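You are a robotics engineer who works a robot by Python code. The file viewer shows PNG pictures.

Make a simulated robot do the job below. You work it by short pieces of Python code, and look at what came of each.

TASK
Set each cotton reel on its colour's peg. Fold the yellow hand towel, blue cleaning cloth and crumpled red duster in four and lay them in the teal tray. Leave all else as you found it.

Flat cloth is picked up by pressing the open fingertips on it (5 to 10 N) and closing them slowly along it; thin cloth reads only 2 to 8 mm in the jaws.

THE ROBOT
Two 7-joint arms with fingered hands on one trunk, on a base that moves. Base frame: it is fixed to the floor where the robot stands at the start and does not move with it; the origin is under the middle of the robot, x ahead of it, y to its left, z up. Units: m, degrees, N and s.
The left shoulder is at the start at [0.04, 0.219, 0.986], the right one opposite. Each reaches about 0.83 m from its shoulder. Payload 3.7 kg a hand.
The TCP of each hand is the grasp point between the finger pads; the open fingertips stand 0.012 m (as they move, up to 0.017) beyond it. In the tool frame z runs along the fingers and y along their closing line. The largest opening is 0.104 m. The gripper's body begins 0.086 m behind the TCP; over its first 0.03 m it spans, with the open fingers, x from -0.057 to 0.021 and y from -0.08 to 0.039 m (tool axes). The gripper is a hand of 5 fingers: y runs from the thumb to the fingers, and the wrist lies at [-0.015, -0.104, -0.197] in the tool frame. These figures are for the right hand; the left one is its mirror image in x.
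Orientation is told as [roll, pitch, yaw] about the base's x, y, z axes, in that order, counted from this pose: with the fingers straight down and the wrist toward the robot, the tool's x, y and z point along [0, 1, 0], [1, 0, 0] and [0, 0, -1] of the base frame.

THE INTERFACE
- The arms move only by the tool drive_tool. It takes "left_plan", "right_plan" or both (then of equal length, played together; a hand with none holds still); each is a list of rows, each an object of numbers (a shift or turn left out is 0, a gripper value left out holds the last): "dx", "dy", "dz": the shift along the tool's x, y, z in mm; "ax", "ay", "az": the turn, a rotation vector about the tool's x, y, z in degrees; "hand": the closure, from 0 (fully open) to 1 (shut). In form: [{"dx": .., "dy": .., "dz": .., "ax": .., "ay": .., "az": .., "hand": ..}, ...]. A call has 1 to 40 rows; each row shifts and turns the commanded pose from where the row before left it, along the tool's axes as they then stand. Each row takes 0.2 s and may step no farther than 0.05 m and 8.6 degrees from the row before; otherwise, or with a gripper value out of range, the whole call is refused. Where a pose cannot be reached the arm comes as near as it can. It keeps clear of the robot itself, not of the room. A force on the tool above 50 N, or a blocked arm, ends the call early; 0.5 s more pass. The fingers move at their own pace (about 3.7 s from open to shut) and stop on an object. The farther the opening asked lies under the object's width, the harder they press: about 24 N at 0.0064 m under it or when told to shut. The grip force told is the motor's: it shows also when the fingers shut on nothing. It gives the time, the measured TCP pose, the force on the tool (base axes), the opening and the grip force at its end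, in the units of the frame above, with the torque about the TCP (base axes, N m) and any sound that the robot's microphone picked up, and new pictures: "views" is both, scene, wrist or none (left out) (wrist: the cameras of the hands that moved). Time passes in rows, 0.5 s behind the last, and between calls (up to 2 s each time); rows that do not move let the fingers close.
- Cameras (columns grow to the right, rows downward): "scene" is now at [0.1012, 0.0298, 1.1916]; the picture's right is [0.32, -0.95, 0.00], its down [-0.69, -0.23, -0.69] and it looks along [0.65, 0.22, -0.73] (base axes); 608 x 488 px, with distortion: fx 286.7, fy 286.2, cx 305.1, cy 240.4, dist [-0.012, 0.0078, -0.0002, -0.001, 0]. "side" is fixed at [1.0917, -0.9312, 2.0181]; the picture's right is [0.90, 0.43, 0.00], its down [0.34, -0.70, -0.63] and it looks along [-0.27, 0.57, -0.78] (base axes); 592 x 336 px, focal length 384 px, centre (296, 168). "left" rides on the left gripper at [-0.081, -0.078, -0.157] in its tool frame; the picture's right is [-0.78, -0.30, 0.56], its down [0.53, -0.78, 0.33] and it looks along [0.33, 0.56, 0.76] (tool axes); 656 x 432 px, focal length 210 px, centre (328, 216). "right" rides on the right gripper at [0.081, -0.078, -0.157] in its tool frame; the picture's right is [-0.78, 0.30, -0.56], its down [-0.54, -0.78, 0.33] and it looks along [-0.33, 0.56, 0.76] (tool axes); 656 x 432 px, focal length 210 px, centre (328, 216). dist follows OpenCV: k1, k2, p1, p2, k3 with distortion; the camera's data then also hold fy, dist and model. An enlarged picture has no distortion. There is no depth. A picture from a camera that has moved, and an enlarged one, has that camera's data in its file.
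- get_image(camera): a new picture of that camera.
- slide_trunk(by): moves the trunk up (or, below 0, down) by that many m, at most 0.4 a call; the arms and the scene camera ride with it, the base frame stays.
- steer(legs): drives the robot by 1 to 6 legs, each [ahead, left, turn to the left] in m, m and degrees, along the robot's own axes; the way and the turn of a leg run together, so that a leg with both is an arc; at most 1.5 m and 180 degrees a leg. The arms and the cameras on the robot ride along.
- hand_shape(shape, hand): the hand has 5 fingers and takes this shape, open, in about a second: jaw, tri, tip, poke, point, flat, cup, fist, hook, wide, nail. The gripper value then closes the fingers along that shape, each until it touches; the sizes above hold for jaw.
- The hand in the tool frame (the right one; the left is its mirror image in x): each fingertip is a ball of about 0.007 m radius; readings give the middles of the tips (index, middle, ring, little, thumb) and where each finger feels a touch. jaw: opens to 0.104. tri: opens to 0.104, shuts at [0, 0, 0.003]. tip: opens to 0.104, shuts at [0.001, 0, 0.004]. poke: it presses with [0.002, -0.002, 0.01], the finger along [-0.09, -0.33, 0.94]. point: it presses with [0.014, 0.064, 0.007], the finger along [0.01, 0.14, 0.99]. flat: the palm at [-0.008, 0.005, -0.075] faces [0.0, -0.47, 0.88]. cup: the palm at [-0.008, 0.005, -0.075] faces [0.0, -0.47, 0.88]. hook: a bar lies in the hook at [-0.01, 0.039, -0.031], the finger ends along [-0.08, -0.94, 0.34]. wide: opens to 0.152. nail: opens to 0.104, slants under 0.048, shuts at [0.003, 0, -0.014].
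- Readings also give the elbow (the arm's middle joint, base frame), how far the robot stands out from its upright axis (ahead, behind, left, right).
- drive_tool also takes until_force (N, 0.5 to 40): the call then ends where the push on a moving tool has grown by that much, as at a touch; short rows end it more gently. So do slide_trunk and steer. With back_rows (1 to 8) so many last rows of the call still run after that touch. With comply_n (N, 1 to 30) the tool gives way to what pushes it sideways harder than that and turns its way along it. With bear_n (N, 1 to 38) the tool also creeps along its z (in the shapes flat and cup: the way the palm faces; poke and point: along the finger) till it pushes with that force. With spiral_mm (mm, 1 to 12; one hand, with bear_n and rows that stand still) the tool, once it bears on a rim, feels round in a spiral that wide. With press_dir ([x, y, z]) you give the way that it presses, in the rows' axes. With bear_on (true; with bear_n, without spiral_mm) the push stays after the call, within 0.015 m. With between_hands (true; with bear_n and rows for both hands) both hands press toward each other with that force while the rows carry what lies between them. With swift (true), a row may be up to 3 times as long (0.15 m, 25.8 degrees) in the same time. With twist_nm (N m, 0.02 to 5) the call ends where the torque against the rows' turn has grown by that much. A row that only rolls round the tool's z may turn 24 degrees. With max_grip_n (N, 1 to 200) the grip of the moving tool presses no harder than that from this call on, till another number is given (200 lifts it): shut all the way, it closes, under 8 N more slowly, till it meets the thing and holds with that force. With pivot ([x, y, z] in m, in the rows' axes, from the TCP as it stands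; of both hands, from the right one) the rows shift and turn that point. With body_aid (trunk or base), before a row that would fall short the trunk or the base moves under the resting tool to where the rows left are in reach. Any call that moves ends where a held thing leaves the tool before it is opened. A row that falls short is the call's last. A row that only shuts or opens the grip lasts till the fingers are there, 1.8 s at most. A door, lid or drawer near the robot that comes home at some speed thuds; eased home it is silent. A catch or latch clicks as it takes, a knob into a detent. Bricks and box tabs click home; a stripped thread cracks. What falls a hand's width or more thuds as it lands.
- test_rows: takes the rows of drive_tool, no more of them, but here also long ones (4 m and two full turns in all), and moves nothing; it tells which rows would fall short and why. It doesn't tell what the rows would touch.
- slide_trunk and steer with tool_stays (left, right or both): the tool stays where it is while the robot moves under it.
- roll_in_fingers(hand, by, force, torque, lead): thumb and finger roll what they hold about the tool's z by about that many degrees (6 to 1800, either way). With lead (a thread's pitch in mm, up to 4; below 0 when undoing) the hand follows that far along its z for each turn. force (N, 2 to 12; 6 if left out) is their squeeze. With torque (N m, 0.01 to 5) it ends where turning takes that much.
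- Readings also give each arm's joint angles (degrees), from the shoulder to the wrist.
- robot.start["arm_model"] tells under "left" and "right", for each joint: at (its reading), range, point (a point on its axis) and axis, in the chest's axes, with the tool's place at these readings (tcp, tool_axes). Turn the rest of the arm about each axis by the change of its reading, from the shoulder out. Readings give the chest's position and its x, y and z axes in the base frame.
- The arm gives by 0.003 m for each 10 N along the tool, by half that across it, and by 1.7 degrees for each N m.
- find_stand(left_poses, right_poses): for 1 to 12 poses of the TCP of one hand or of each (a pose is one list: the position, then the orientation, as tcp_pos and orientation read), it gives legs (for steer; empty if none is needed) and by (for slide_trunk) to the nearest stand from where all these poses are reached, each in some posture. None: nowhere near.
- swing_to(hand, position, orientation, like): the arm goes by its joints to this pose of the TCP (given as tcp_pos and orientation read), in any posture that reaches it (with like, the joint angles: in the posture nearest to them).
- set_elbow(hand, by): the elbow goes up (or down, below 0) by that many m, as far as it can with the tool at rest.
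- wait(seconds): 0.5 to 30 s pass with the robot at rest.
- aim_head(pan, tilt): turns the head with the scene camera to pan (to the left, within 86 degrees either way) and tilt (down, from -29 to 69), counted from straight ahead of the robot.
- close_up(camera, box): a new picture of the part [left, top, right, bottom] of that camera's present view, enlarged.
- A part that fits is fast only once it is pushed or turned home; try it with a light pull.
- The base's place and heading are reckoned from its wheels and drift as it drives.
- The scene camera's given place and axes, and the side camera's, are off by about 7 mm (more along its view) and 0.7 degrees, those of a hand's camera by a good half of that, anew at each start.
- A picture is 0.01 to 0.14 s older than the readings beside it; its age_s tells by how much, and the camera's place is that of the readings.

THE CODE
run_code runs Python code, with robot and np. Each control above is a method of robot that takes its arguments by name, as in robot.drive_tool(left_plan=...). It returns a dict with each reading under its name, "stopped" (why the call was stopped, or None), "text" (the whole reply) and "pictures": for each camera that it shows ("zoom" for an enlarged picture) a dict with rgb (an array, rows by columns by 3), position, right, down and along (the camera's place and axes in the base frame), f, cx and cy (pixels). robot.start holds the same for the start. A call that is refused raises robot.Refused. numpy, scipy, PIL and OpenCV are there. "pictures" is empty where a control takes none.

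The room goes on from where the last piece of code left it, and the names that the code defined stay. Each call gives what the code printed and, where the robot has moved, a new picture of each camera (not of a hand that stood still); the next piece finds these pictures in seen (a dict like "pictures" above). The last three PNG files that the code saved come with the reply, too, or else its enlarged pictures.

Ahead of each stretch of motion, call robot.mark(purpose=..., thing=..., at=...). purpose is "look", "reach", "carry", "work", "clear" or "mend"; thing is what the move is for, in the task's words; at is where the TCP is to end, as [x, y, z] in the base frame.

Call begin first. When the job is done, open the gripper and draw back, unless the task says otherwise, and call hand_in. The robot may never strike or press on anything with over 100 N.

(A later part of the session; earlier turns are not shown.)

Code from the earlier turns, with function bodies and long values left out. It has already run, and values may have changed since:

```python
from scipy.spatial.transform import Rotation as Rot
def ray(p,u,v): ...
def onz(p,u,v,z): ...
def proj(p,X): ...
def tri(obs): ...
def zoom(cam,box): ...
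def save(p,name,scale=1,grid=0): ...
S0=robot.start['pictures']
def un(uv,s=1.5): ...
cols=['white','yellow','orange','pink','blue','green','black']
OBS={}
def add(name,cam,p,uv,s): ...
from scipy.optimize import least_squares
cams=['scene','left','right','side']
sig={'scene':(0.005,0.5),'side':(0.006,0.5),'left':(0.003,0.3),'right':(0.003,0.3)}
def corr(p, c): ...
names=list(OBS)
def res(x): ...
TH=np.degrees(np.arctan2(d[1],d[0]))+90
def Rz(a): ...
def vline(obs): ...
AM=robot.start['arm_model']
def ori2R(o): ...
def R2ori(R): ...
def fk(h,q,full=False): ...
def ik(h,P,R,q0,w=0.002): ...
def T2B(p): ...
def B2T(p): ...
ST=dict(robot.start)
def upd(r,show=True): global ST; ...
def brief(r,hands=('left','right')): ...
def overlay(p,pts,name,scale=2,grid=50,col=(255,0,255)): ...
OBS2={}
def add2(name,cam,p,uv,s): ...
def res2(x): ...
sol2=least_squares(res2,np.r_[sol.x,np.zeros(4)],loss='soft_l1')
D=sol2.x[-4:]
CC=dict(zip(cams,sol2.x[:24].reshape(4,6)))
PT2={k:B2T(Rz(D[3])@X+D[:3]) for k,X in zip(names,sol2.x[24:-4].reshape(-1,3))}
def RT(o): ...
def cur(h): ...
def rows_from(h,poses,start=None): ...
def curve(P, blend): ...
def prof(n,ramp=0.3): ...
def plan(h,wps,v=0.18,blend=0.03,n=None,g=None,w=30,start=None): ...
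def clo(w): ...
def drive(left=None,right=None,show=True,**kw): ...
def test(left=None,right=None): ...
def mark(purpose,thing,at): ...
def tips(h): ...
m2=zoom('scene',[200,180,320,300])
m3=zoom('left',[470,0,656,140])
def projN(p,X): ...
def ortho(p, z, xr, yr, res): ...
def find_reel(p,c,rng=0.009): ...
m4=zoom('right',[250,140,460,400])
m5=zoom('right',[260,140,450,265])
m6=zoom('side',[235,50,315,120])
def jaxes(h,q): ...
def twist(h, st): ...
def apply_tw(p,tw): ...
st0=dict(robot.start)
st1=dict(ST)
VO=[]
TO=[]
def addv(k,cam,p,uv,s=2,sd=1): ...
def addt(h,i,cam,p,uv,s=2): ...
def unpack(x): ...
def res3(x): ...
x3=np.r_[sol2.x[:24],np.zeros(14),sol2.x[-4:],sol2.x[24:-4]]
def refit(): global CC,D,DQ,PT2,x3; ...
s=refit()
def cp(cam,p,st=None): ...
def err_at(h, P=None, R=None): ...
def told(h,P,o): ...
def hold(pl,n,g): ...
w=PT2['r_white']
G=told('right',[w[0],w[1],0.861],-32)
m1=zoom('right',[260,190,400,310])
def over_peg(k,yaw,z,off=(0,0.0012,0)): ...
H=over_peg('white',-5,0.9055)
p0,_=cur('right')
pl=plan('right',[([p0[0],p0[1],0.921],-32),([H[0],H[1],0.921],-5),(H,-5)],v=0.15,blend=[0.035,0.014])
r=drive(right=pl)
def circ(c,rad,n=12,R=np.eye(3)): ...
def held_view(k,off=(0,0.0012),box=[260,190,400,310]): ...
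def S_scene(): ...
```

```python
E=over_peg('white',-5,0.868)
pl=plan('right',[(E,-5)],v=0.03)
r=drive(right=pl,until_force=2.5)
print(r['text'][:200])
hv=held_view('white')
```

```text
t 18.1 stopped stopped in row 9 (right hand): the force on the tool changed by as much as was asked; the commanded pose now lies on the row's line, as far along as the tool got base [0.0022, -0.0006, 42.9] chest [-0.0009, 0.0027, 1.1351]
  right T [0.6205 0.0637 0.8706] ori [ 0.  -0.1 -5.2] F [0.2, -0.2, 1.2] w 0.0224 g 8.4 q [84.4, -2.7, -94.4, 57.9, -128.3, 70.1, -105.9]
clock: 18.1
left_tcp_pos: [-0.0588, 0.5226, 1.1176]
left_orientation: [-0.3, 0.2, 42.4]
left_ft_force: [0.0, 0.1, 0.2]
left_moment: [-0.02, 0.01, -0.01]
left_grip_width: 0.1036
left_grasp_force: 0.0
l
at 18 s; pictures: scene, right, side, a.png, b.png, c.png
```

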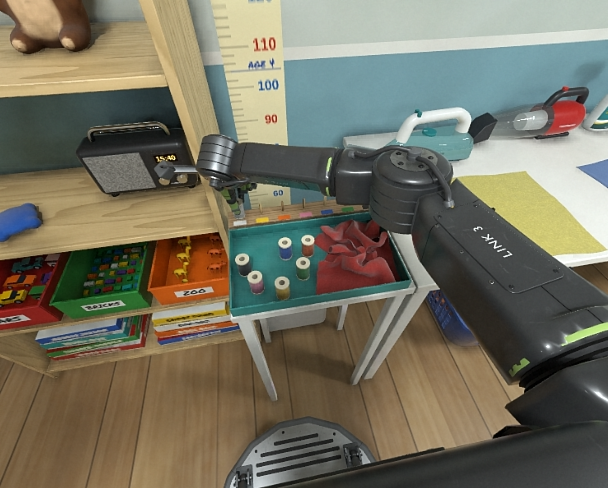

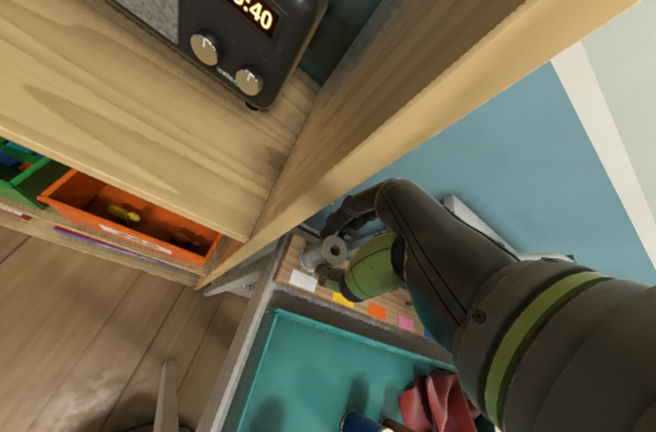

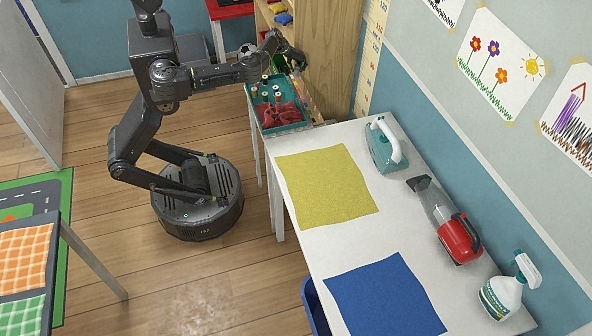

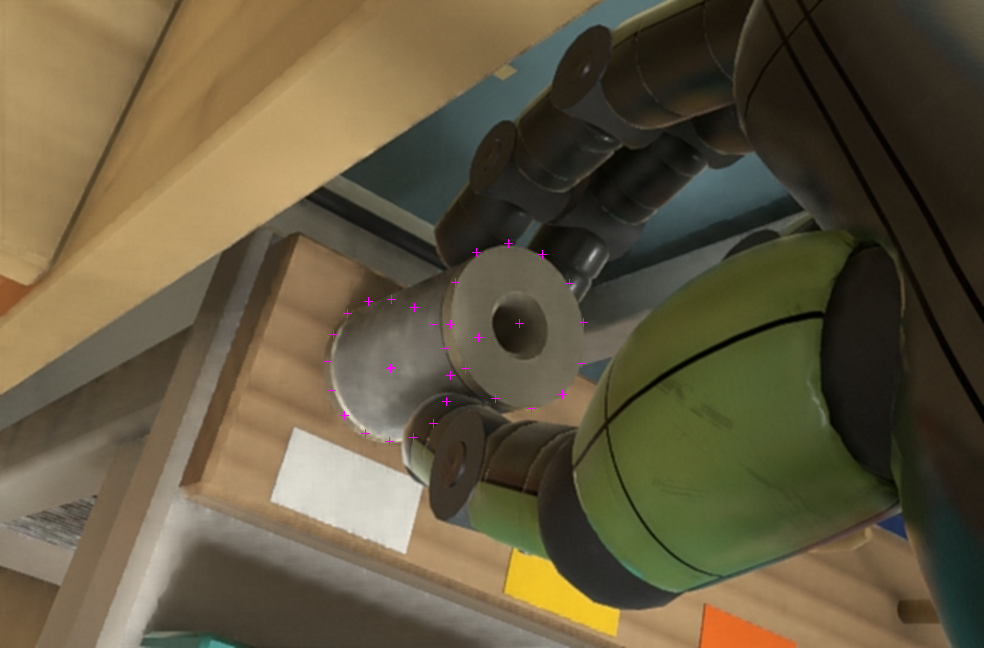

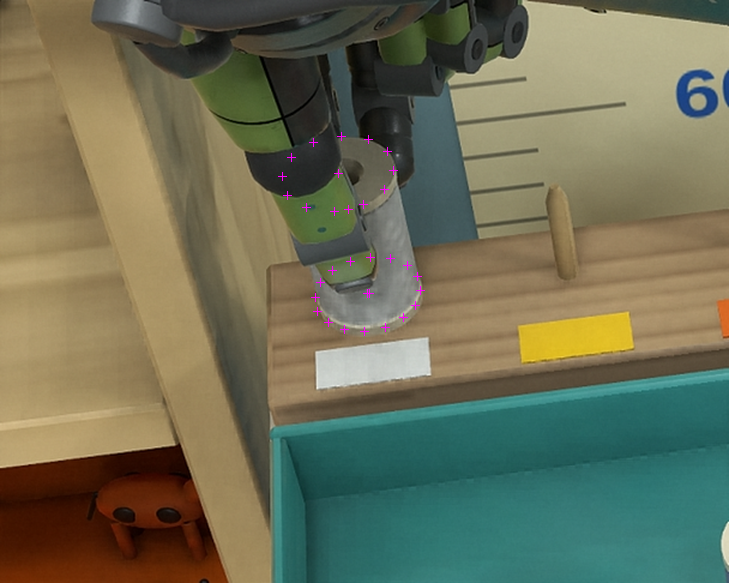

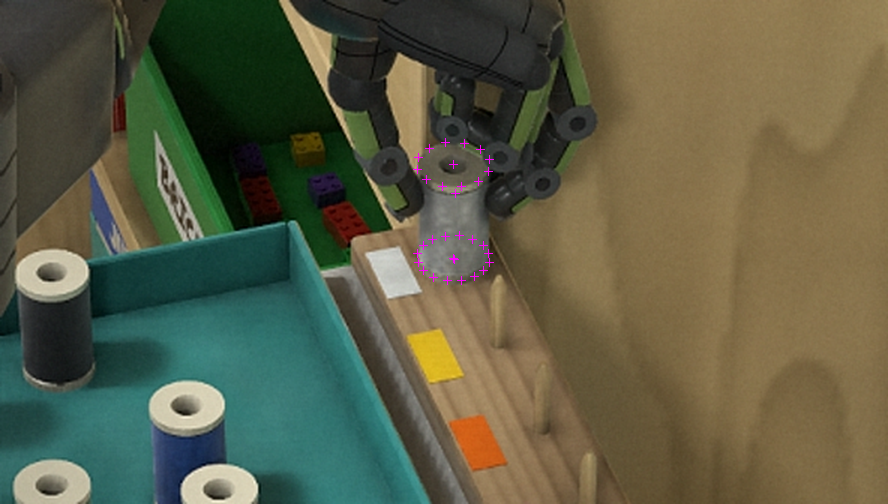

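```python
OPEN=clo(0.042)
def let_go(k):
    p,R=cur('right');mark('clear',k+' cotton reel',p)
    drive(right=[(p,R,OPEN)],show=False)
def pick_reel(k,yaw,zg=0.861):
    c=PT2['r_'+k];G=told('right',np.array([c[0],c[1],zg])-RT(yaw)@[0,0.0012,0],yaw)
    mark('reach',k+' cotton reel',G);p,R=cur('right')
    pl=plan('right',[([p[0],p[1],0.915],R),([G[0],G[1],0.915],yaw),(G,yaw)],v=0.15,blend=0.022,g=OPEN)
    pl=hold(pl,1,OPEN);pl=hold(pl,1,clo(0.016))
    r=drive(right=pl,max_grip_n=10);print(' target',G,'touch',r.get('right_touch'))
    return r['stopped'] is None and 0.018<r['right_grip_width']<0.03
def carry_reel(k,yaw,zc=0.935):
    H=over_peg(k,yaw,0.9065);mark('carry',k+' cotton reel',over_peg(k,yaw,0.870));p,R=cur('right')
    pl=plan('right',[([p[0],p[1],zc],R),([H[0],H[1],zc],yaw),(H,yaw)],v=0.15,blend=[0.022,0.022])
    r=drive(right=pl);print(' target',H)
    return held_view(k)
def seat_reel(k,yaw,d=(0,0,0)):
    E=over_peg(k,yaw,0.868)+d;p,R=cur('right')
    wps=[(E,yaw)] if np.linalg.norm(d)==0 else [([E[0],E[1],p[2]-0.003],yaw),(E,yaw)]
    r=drive(right=plan('right',wps,v=0.03,blend=0.001),until_force=2.5)
    return cur('right')[0][2]<0.8745
let_go('white')
if pick_reel('black',-10): hv=carry_reel('black',0)
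```

```text
t 23.1 stopped None base [0.0022, -0.0006, 42.9] chest [-0.0011, 0.0024, 1.135]
  right T [0.4583 0.0562 0.8631] ori [-0.2  0.1 -9.7] F [0.3, -0.1, 0.0] w 0.0248 g 7.4 q [84.5, 5.6, -98.0, 99.4, -132.6, 92.2, -74.5]
 target [0.4587 0.0575 0.8621] touch [[0.0059, 0.0142, 0.0043], [-0.0063, 0.0129, 0.0034], None, None, [0.0002, -0.012, 0.0017]]
t 27.6 stopped None base [0.0022, -0.0006, 42.9] chest [0.0002, 0.0014, 1.1347]
  right T [ 0.6226 -0.2605  0.9065] ori [ 0.2 -0.3 -0.3] F [0.2, -0.1, 0.0] w 0.0248 g 6.5 q [86.8, 46.0, -90.8, 83.4, -117.3, 57.9, -134.6]
 target [ 0.623  -0.2604  0.9077]
at 28 s; pictures: scene, right, side, a.png, b.png, c.png
```

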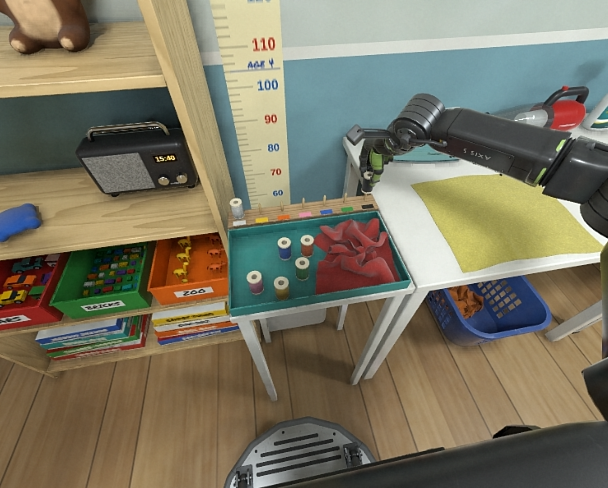

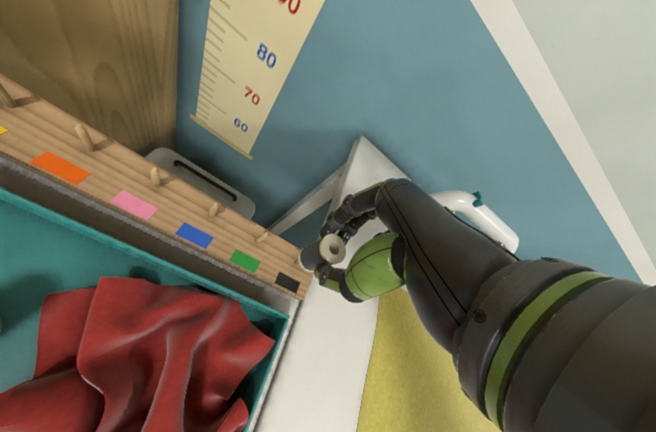

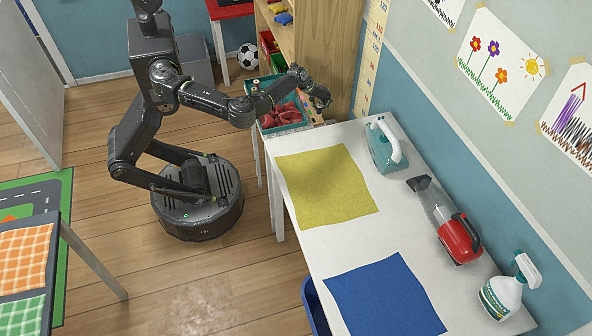

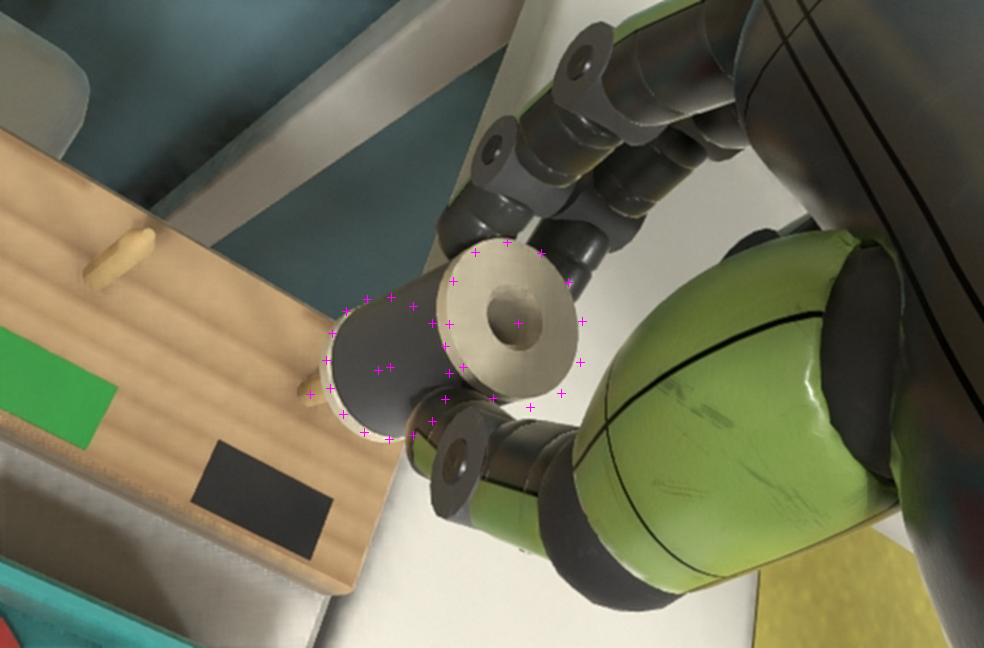

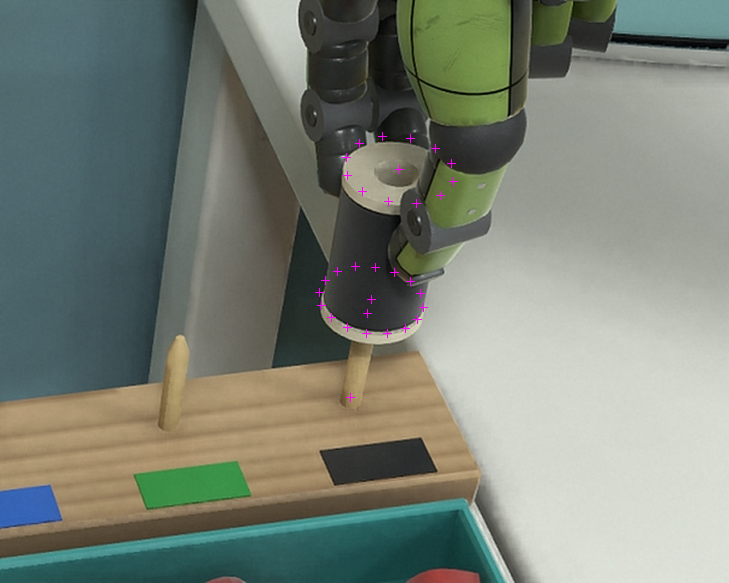

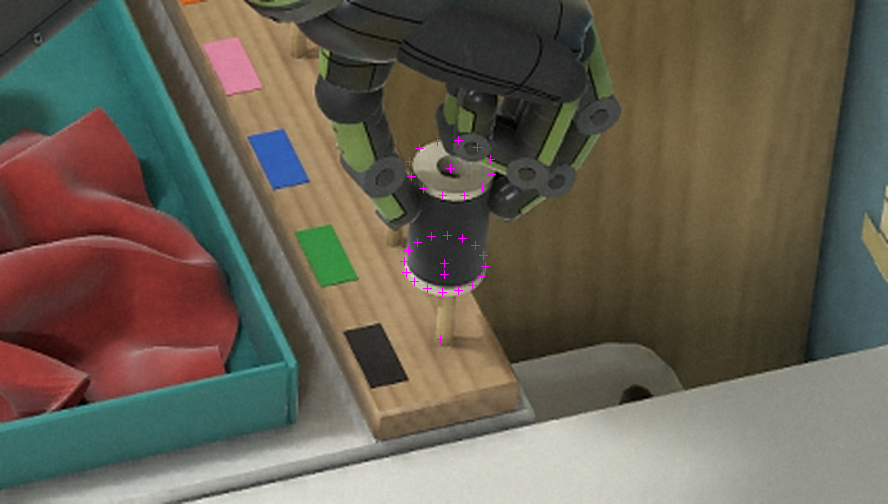

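```python
def carry_reel(k,yaw,zc=0.937):
    H=over_peg(k,yaw,0.9085);mark('carry',k+' cotton reel',over_peg(k,yaw,0.870));p,R=cur('right')
    pl=plan('right',[([p[0],p[1],zc],R),([H[0],H[1],zc],yaw),(H,yaw)],v=0.15,blend=[0.022,0.022])
    r=drive(right=pl);print(' target',H)
    return held_view(k)
if seat_reel('black',0):
    let_go('black')
    if pick_reel('pink',0): hv=carry_reel('pink',0)
```

```text
t 30.5 stopped stopped in row 9 (right hand): the force on the tool changed by as much as was asked; the commanded pose now lies on the row's line, as far along as the tool got base [0.0022, -0.0006, 43.0] chest [-0.0, 0.0013, 1.1347]
  right T [ 0.6236 -0.2606  0.8716] ori [ 0.2 -0.2 -0.1] F [0.3, 0.2, 1.1] w 0.0238 g 9.7 q [83.3, 45.3, -91.8, 81.8, -119.8, 54.3, -133.6]
t 37.7 stopped None base [0.0022, -0.0006, 42.9] chest [-0.001, 0.0021, 1.1348]
  right T [0.4101 0.0347 0.863 ] ori [-0.5  0.1  0.3] F [0.1, -0.2, 0.5] w 0.0248 g 9.8 q [82.1, 12.3, -97.2, 114.2, -136.6, 93.5, -77.7]
 target [0.4117 0.0346 0.8622] touch [[0.0073, 0.0115, 0.004], [-0.0069, 0.0117, 0.0023], None, None, [0.0015, -0.0141, 0.0015]]
t 41.2 stopped None base [0.0022, -0.0006, 42.9] chest [-0.0002, 0.0021, 1.1348]
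  right T [ 0.6228 -0.0991  0.9078] ori [ 0.3  0.4 -0.1] F [-0.4, -0.1, 0.0] w 0.0244 g 9.6 q [86.7, 25.8, -90.2, 80.4, -124.1, 67.5, -118.7]
 target [ 0.6221 -0.0985  0.9096]
at 41 s; pictures: scene, right, side, a.png, b.png, c.png
```

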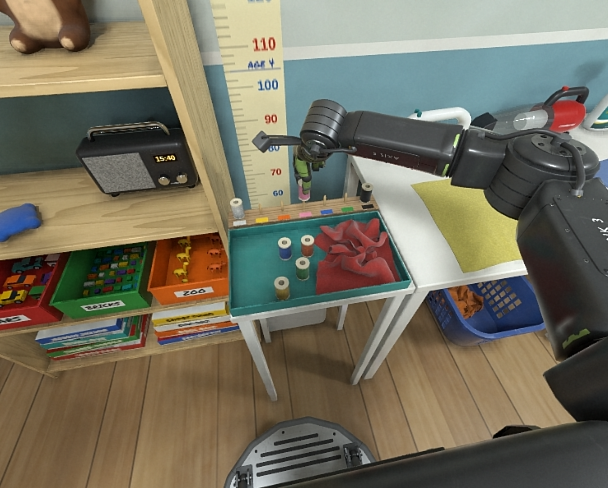

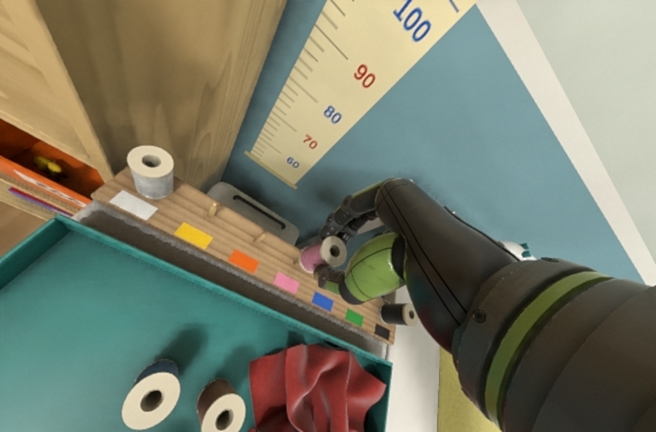

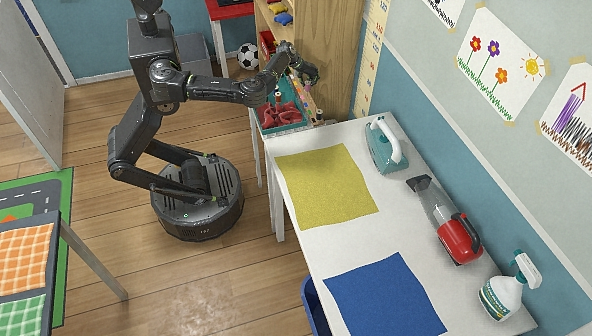

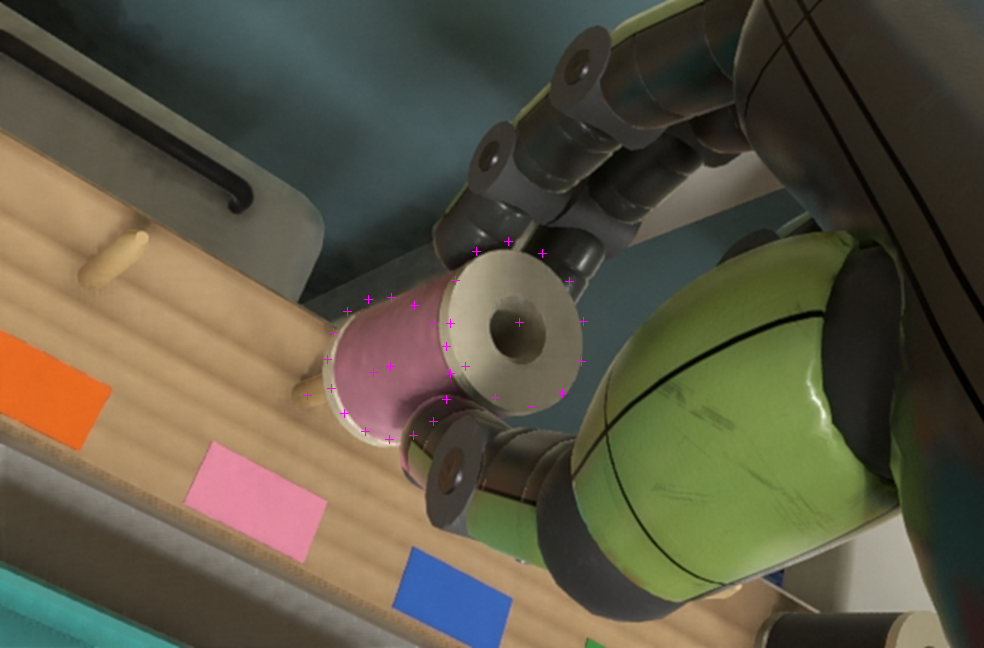

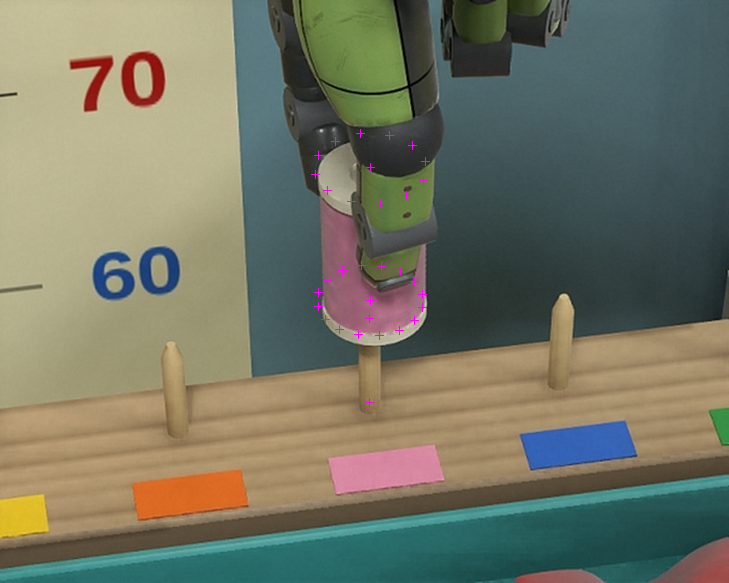

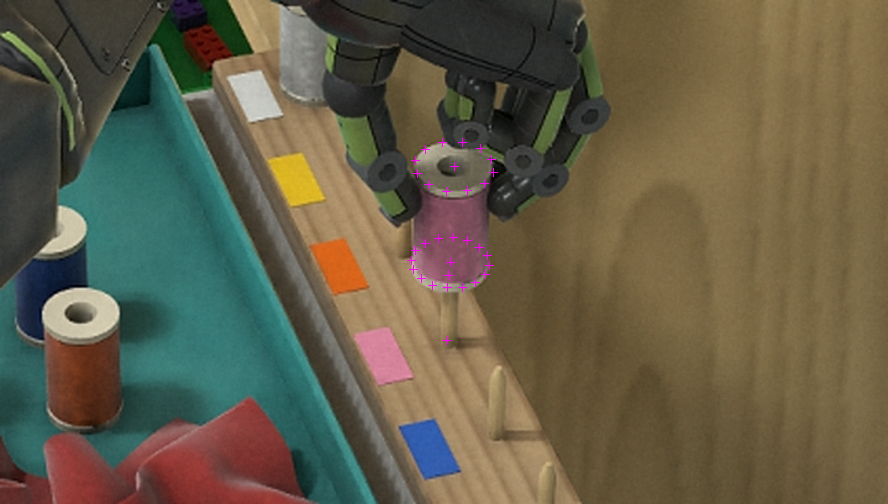

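```python
def carry_reel(k,yaw,zc=0.937,dz=0):
    H=over_peg(k,yaw,0.9085+dz);mark('carry',k+' cotton reel',over_peg(k,yaw,0.870+dz));p,R=cur('right')
    pl=plan('right',[([p[0],p[1],zc+dz],R),([H[0],H[1],zc+dz],yaw),(H,yaw)],v=0.15,blend=[0.022,0.022])
    r=drive(right=pl);print(' target',H)
    return held_view(k)
if seat_reel('pink',0):
    let_go('pink')
    if pick_reel('yellow',5,zg=0.8625): hv=carry_reel('yellow',0,dz=0.0015)
```

```text
t 43.8 stopped stopped in row 9 (right hand): the force on the tool changed by as much as was asked; the commanded pose now lies on the row's line, as far along as the tool got base [0.0022, -0.0006, 42.9] chest [-0.0003, 0.0021, 1.1348]
  right T [ 0.6217 -0.0985  0.8711] ori [ 0.2 -0.1 -0.1] F [0.9, 1.0, 1.0] w 0.0238 g 9.7 q [83.3, 25.5, -91.9, 80.0, -128.0, 64.4, -116.2]
t 49.9 stopped None base [0.0022, -0.0006, 42.9] chest [-0.0009, 0.0018, 1.1347]
  right T [ 0.3896 -0.0153  0.8631] ori [-0.1  0.1  4.8] F [0.3, -0.2, -0.2] w 0.0234 g 10.5 q [81.7, 23.2, -98.0, 125.6, -139.3, 91.2, -80.7]
 target [ 0.3899 -0.0152  0.8637] touch [[0.0068, 0.0134, 0.0043], [-0.0055, 0.0156, 0.0042], None, None, [-0.0013, -0.0121, 0.0028]]
t 53.3 stopped None base [0.0022, -0.0006, 42.9] chest [-0.0004, 0.0026, 1.135]
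  right T [0.6218 0.0097 0.9108] ori [-0.2  0.   0.3] F [0.1, -0.3, -0.1] w 0.0234 g 10.1 q [87.4, 8.9, -90.9, 69.8, -125.6, 70.8, -113.5]
 target [0.6211 0.0091 0.9108]
at 53 s; pictures: scene, right, side, a.png, b.png, c.png
```

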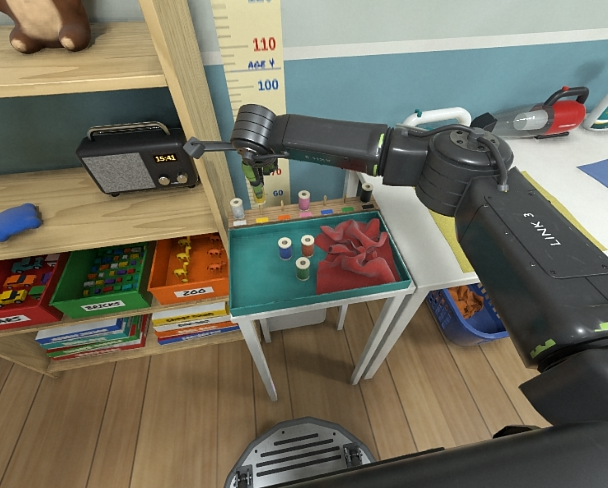

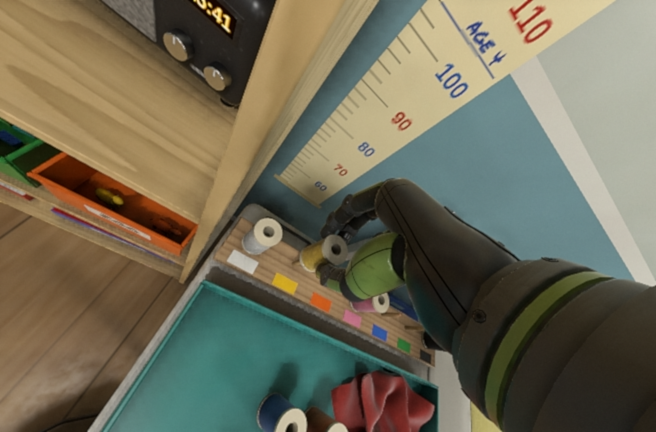

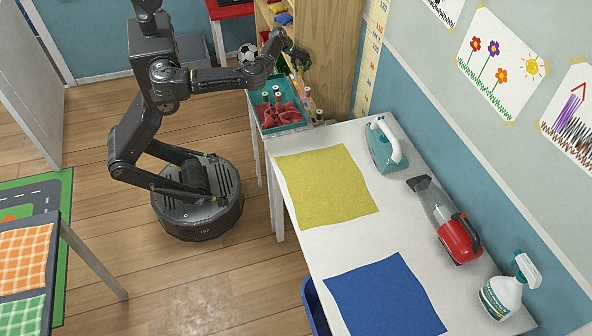

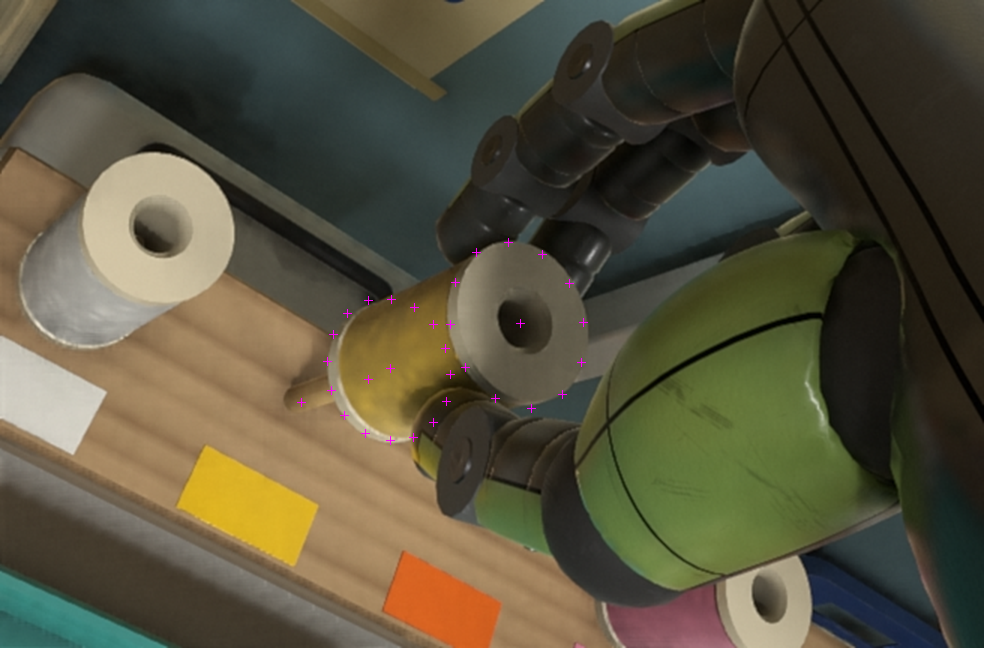

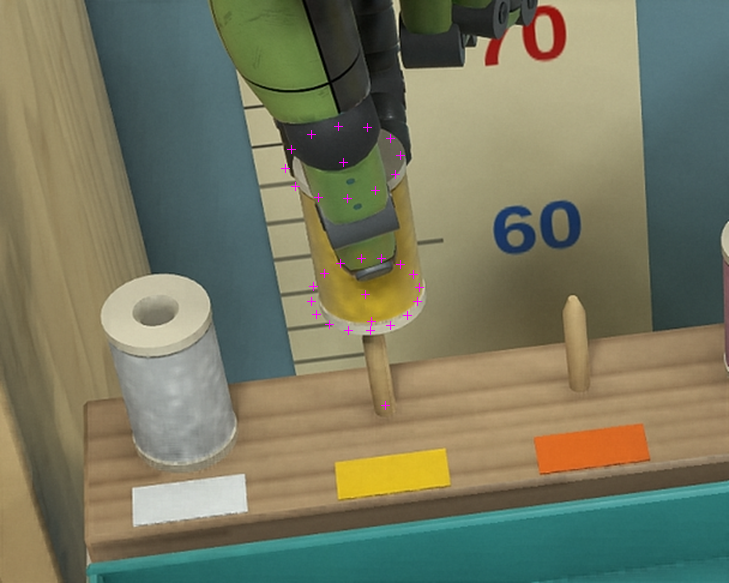

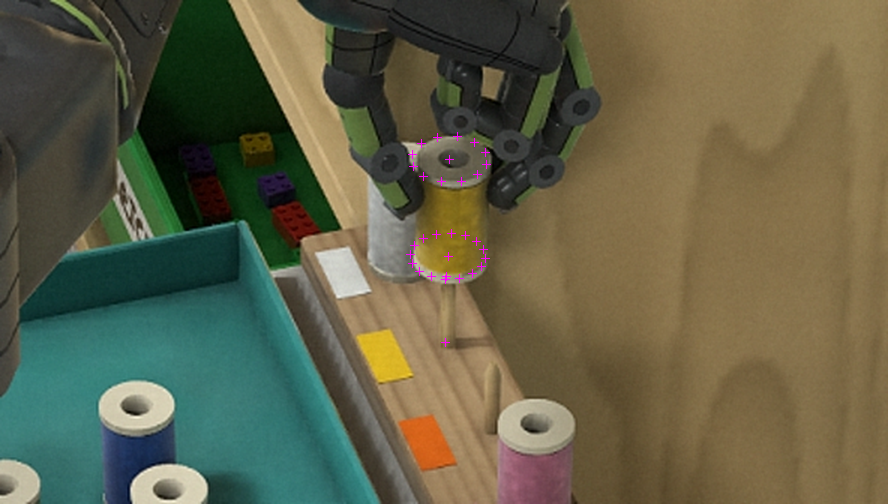

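```python
if seat_reel('yellow',0):
    let_go('yellow')
    if pick_reel('blue',0): hv=carry_reel('blue',0,zc=0.942)
```

```text
t 55.6 stopped None base [0.0022, -0.0006, 42.9] chest [-0.0006, 0.0024, 1.135]
  right T [0.6206 0.0094 0.8707] ori [ 0.3 -0.2 -0.2] F [0.4, 0.2, 1.8] w 0.0238 g 9.8 q [83.8, 8.8, -93.0, 69.2, -128.9, 67.4, -110.6]
t 60.5 stopped None base [0.0022, -0.0006, 42.9] chest [-0.0006, 0.0019, 1.1357]
  right T [ 0.4864 -0.0337  0.8627] ori [-0.1  0.  -0.2] F [-0.1, 0.1, 0.3] w 0.0241 g 9.5 q [82.0, 24.7, -95.2, 108.3, -136.9, 81.9, -91.3]
 target [ 0.487  -0.0336  0.8622] touch [[0.0066, 0.0142, 0.0036], [-0.0053, 0.014, 0.0029], None, None, [-0.0009, -0.012, 0.0026]]
t 63.5 stopped None base [0.0022, -0.0006, 42.9] chest [0.0001, 0.0017, 1.1359]
  right T [ 0.6235 -0.1514  0.909 ] ori [-0.2 -0.1  0.4] F [0.2, -0.1, 0.0] w 0.0231 g 10.4 q [86.2, 33.0, -89.5, 83.1, -123.3, 65.2, -123.4]
 target [ 0.6222 -0.1522  0.9096]
at 64 s; pictures: scene, right, side, a.png, b.png, c.png
```

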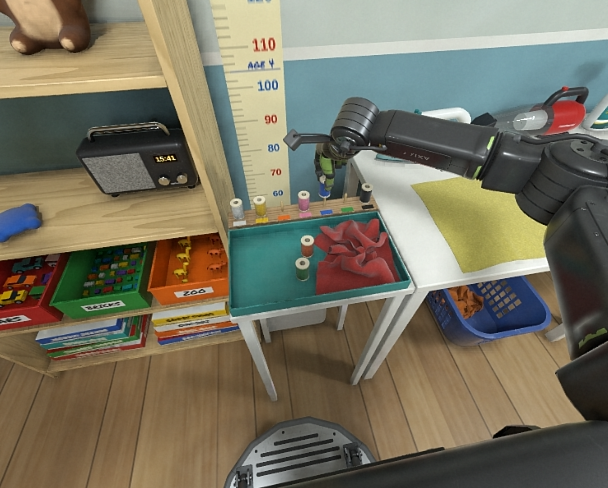

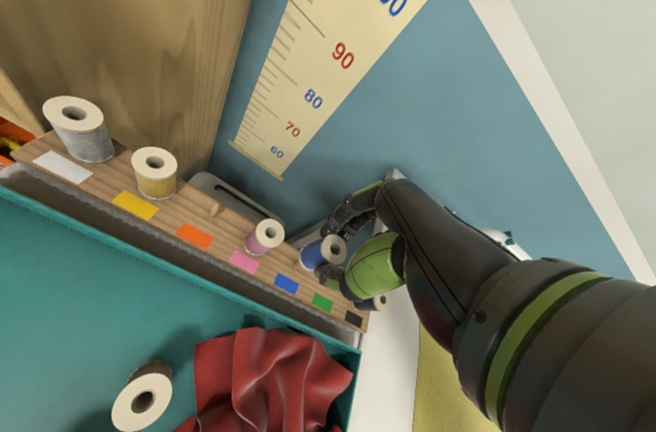

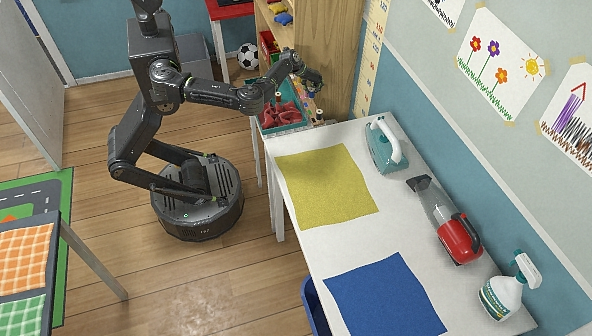

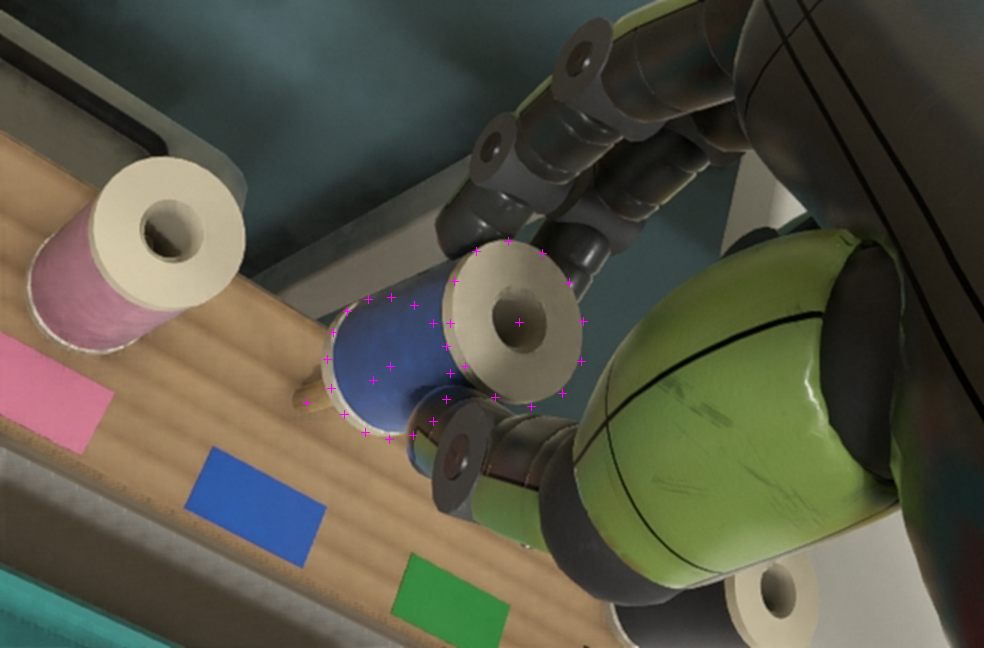

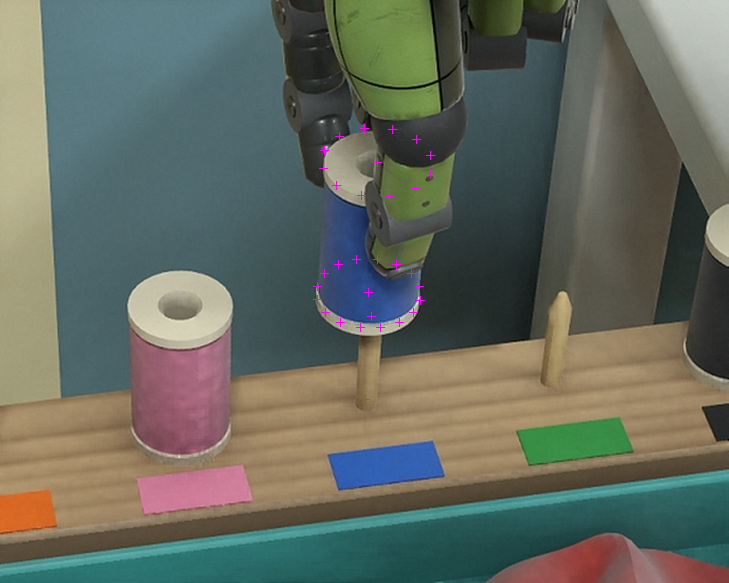

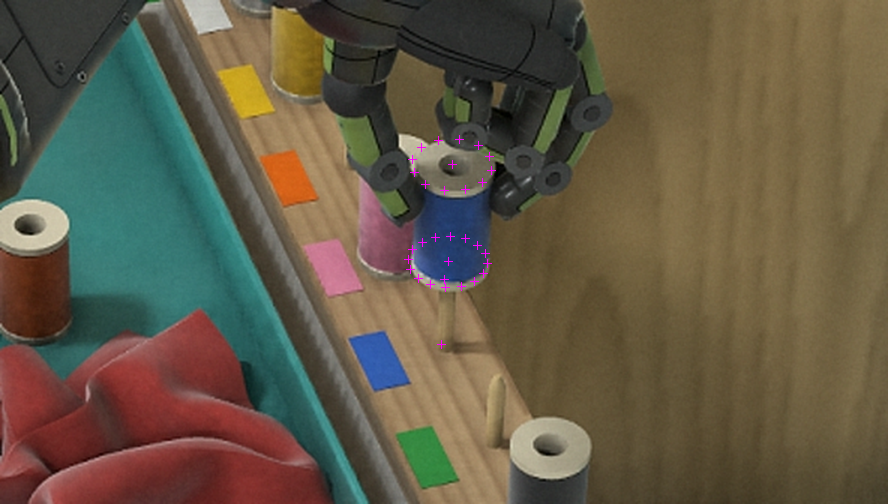

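```python
if seat_reel('blue',0):
    let_go('blue')
    if pick_reel('orange',10): hv=carry_reel('orange',0,zc=0.94)
```

```text
t 65.7 stopped None base [0.0022, -0.0006, 42.9] chest [-0.0002, 0.0016, 1.136]
  right T [ 0.6214 -0.1518  0.8714] ori [ 0.2 -0.1 -0.2] F [0.4, 0.0, 1.6] w 0.0234 g 10.3 q [82.5, 32.8, -90.9, 82.5, -126.9, 62.0, -120.7]
t 71.0 stopped None base [0.0022, -0.0006, 42.9] chest [-0.0003, 0.0015, 1.1359]
  right T [ 0.4858 -0.084   0.8617] ori [-0.1  0.   9.8] F [-0.1, 0.2, -0.2] w 0.0231 g 9.9 q [80.5, 36.9, -93.5, 113.3, -136.4, 71.8, -105.7]
 target [ 0.4859 -0.0834  0.8623] touch [[0.0059, 0.0119, 0.0043], [-0.0075, 0.0126, 0.0025], None, None, [0.0012, -0.0131, 0.0023]]
t 73.7 stopped None base [0.0022, -0.0006, 42.9] chest [-0.0003, 0.0022, 1.136]
  right T [ 0.6221 -0.0439  0.9101] ori [-0.2 -0.1  0.3] F [0.1, 0.3, 0.1] w 0.0224 g 9.5 q [86.3, 17.6, -89.5, 76.3, -126.2, 70.1, -115.8]
 target [ 0.6216 -0.0445  0.9095]
at 74 s; pictures: scene, right, side, a.png, b.png, c.png
```

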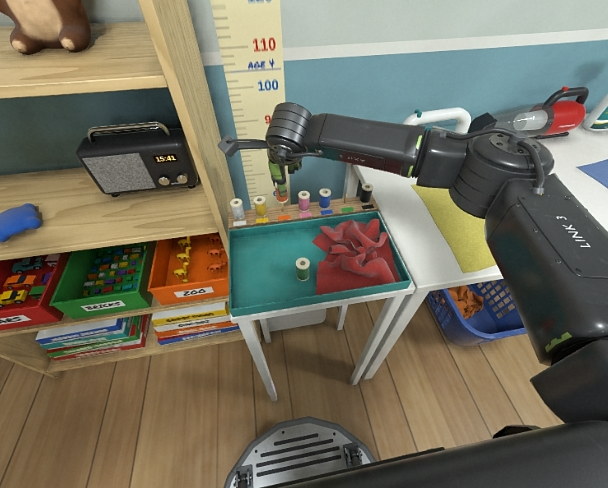

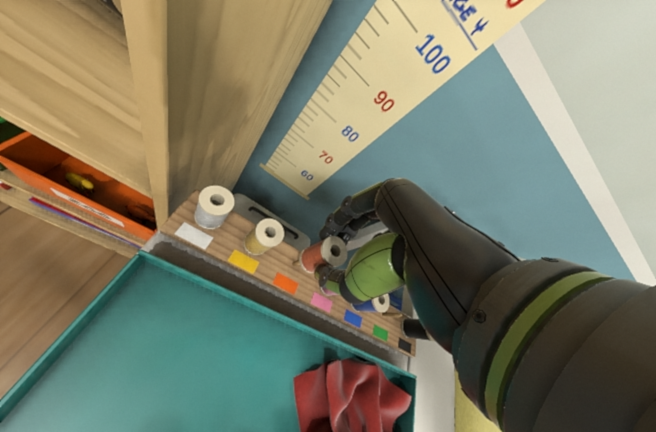

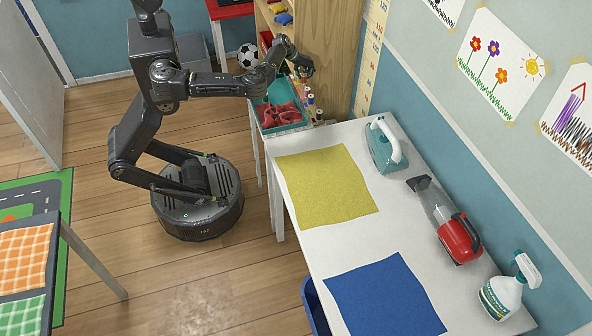

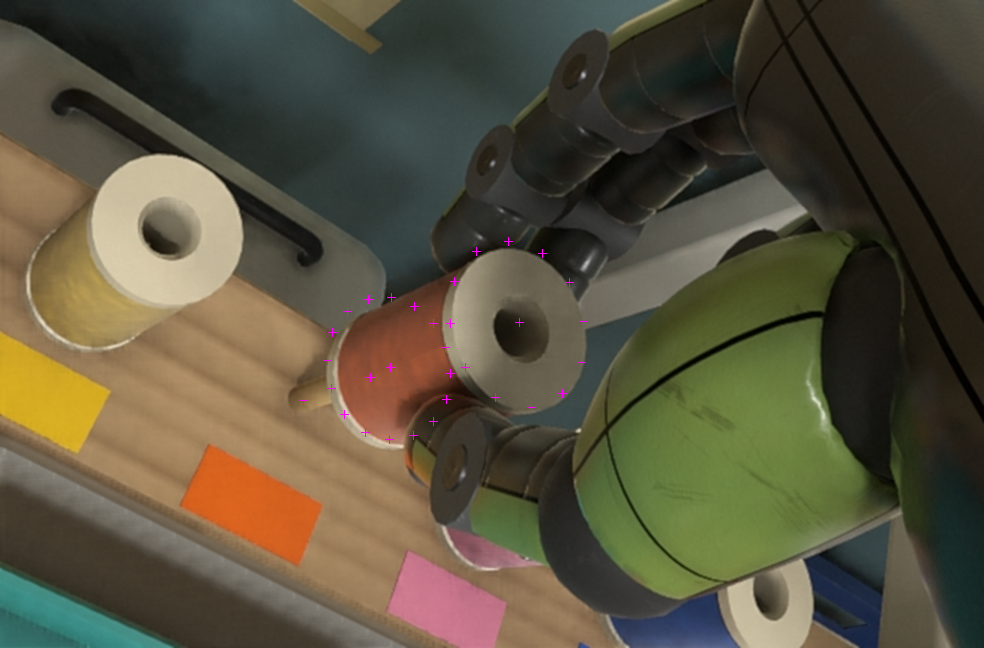

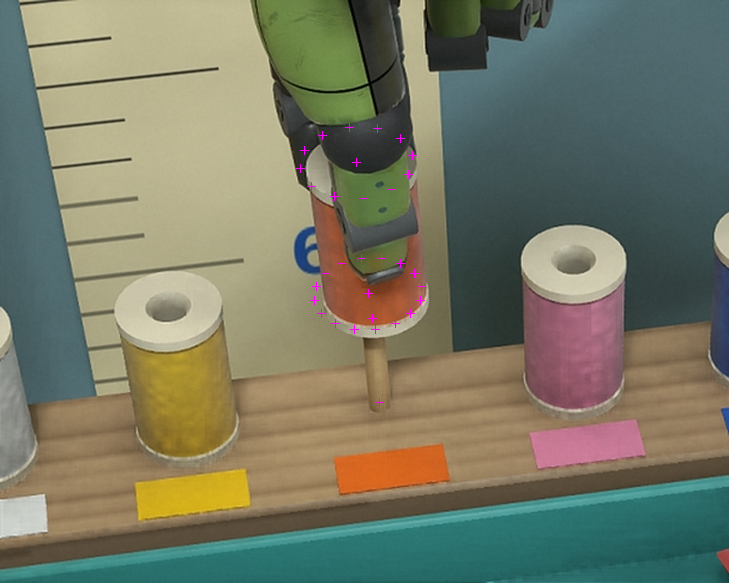

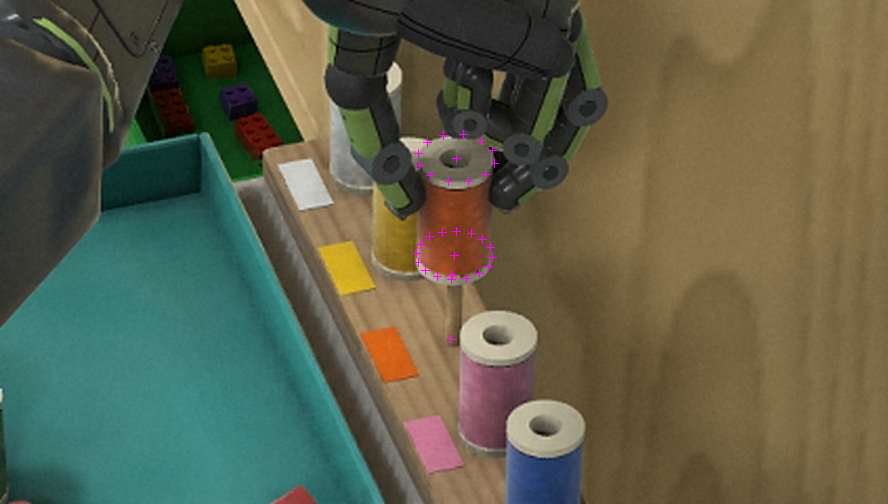

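```python
if seat_reel('orange',0,d=(0.0007,0.0007,0)):
    let_go('orange')
    if pick_reel('green',0): hv=carry_reel('green',0,zc=0.94)
```

```text
t 76.5 stopped stopped in row 10 (right hand): the force on the tool changed by as much as was asked; the commanded pose now lies on the row's line, as far along as the tool got base [0.0022, -0.0006, 42.9] chest [-0.0004, 0.0021, 1.1359]
  right T [ 0.622  -0.0434  0.8708] ori [ 0.2  0.  -0.3] F [0.1, 0.2, 1.1] w 0.0228 g 10.3 q [82.8, 17.1, -91.4, 75.0, -129.4, 66.8, -113.4]
t 82.1 stopped None base [0.0022, -0.0006, 42.9] chest [-0.0004, 0.0018, 1.1357]
  right T [ 0.4287 -0.0634  0.8633] ori [0.2 0.1 0.2] F [-0.3, 0.0, -0.1] w 0.0238 g 7.5 q [81.1, 31.9, -96.3, 123.1, -139.4, 86.6, -85.7]
 target [ 0.4286 -0.0625  0.8622] touch [[0.0069, 0.0131, 0.004], [-0.0069, 0.0118, 0.0037], None, None, [0.001, -0.0128, 0.0023]]
t 85.5 stopped None base [0.0022, -0.0006, 42.9] chest [0.0003, 0.0015, 1.1359]
  right T [ 0.6226 -0.2061  0.9092] ori [ 0.   0.  -0.1] F [0.0, 0.1, 0.0] w 0.0221 g 10.2 q [85.6, 39.9, -88.5, 84.2, -121.2, 62.8, -128.8]
 target [ 0.6225 -0.2064  0.9097]
at 86 s; pictures: scene, right, side, a.png, b.png, c.png
```

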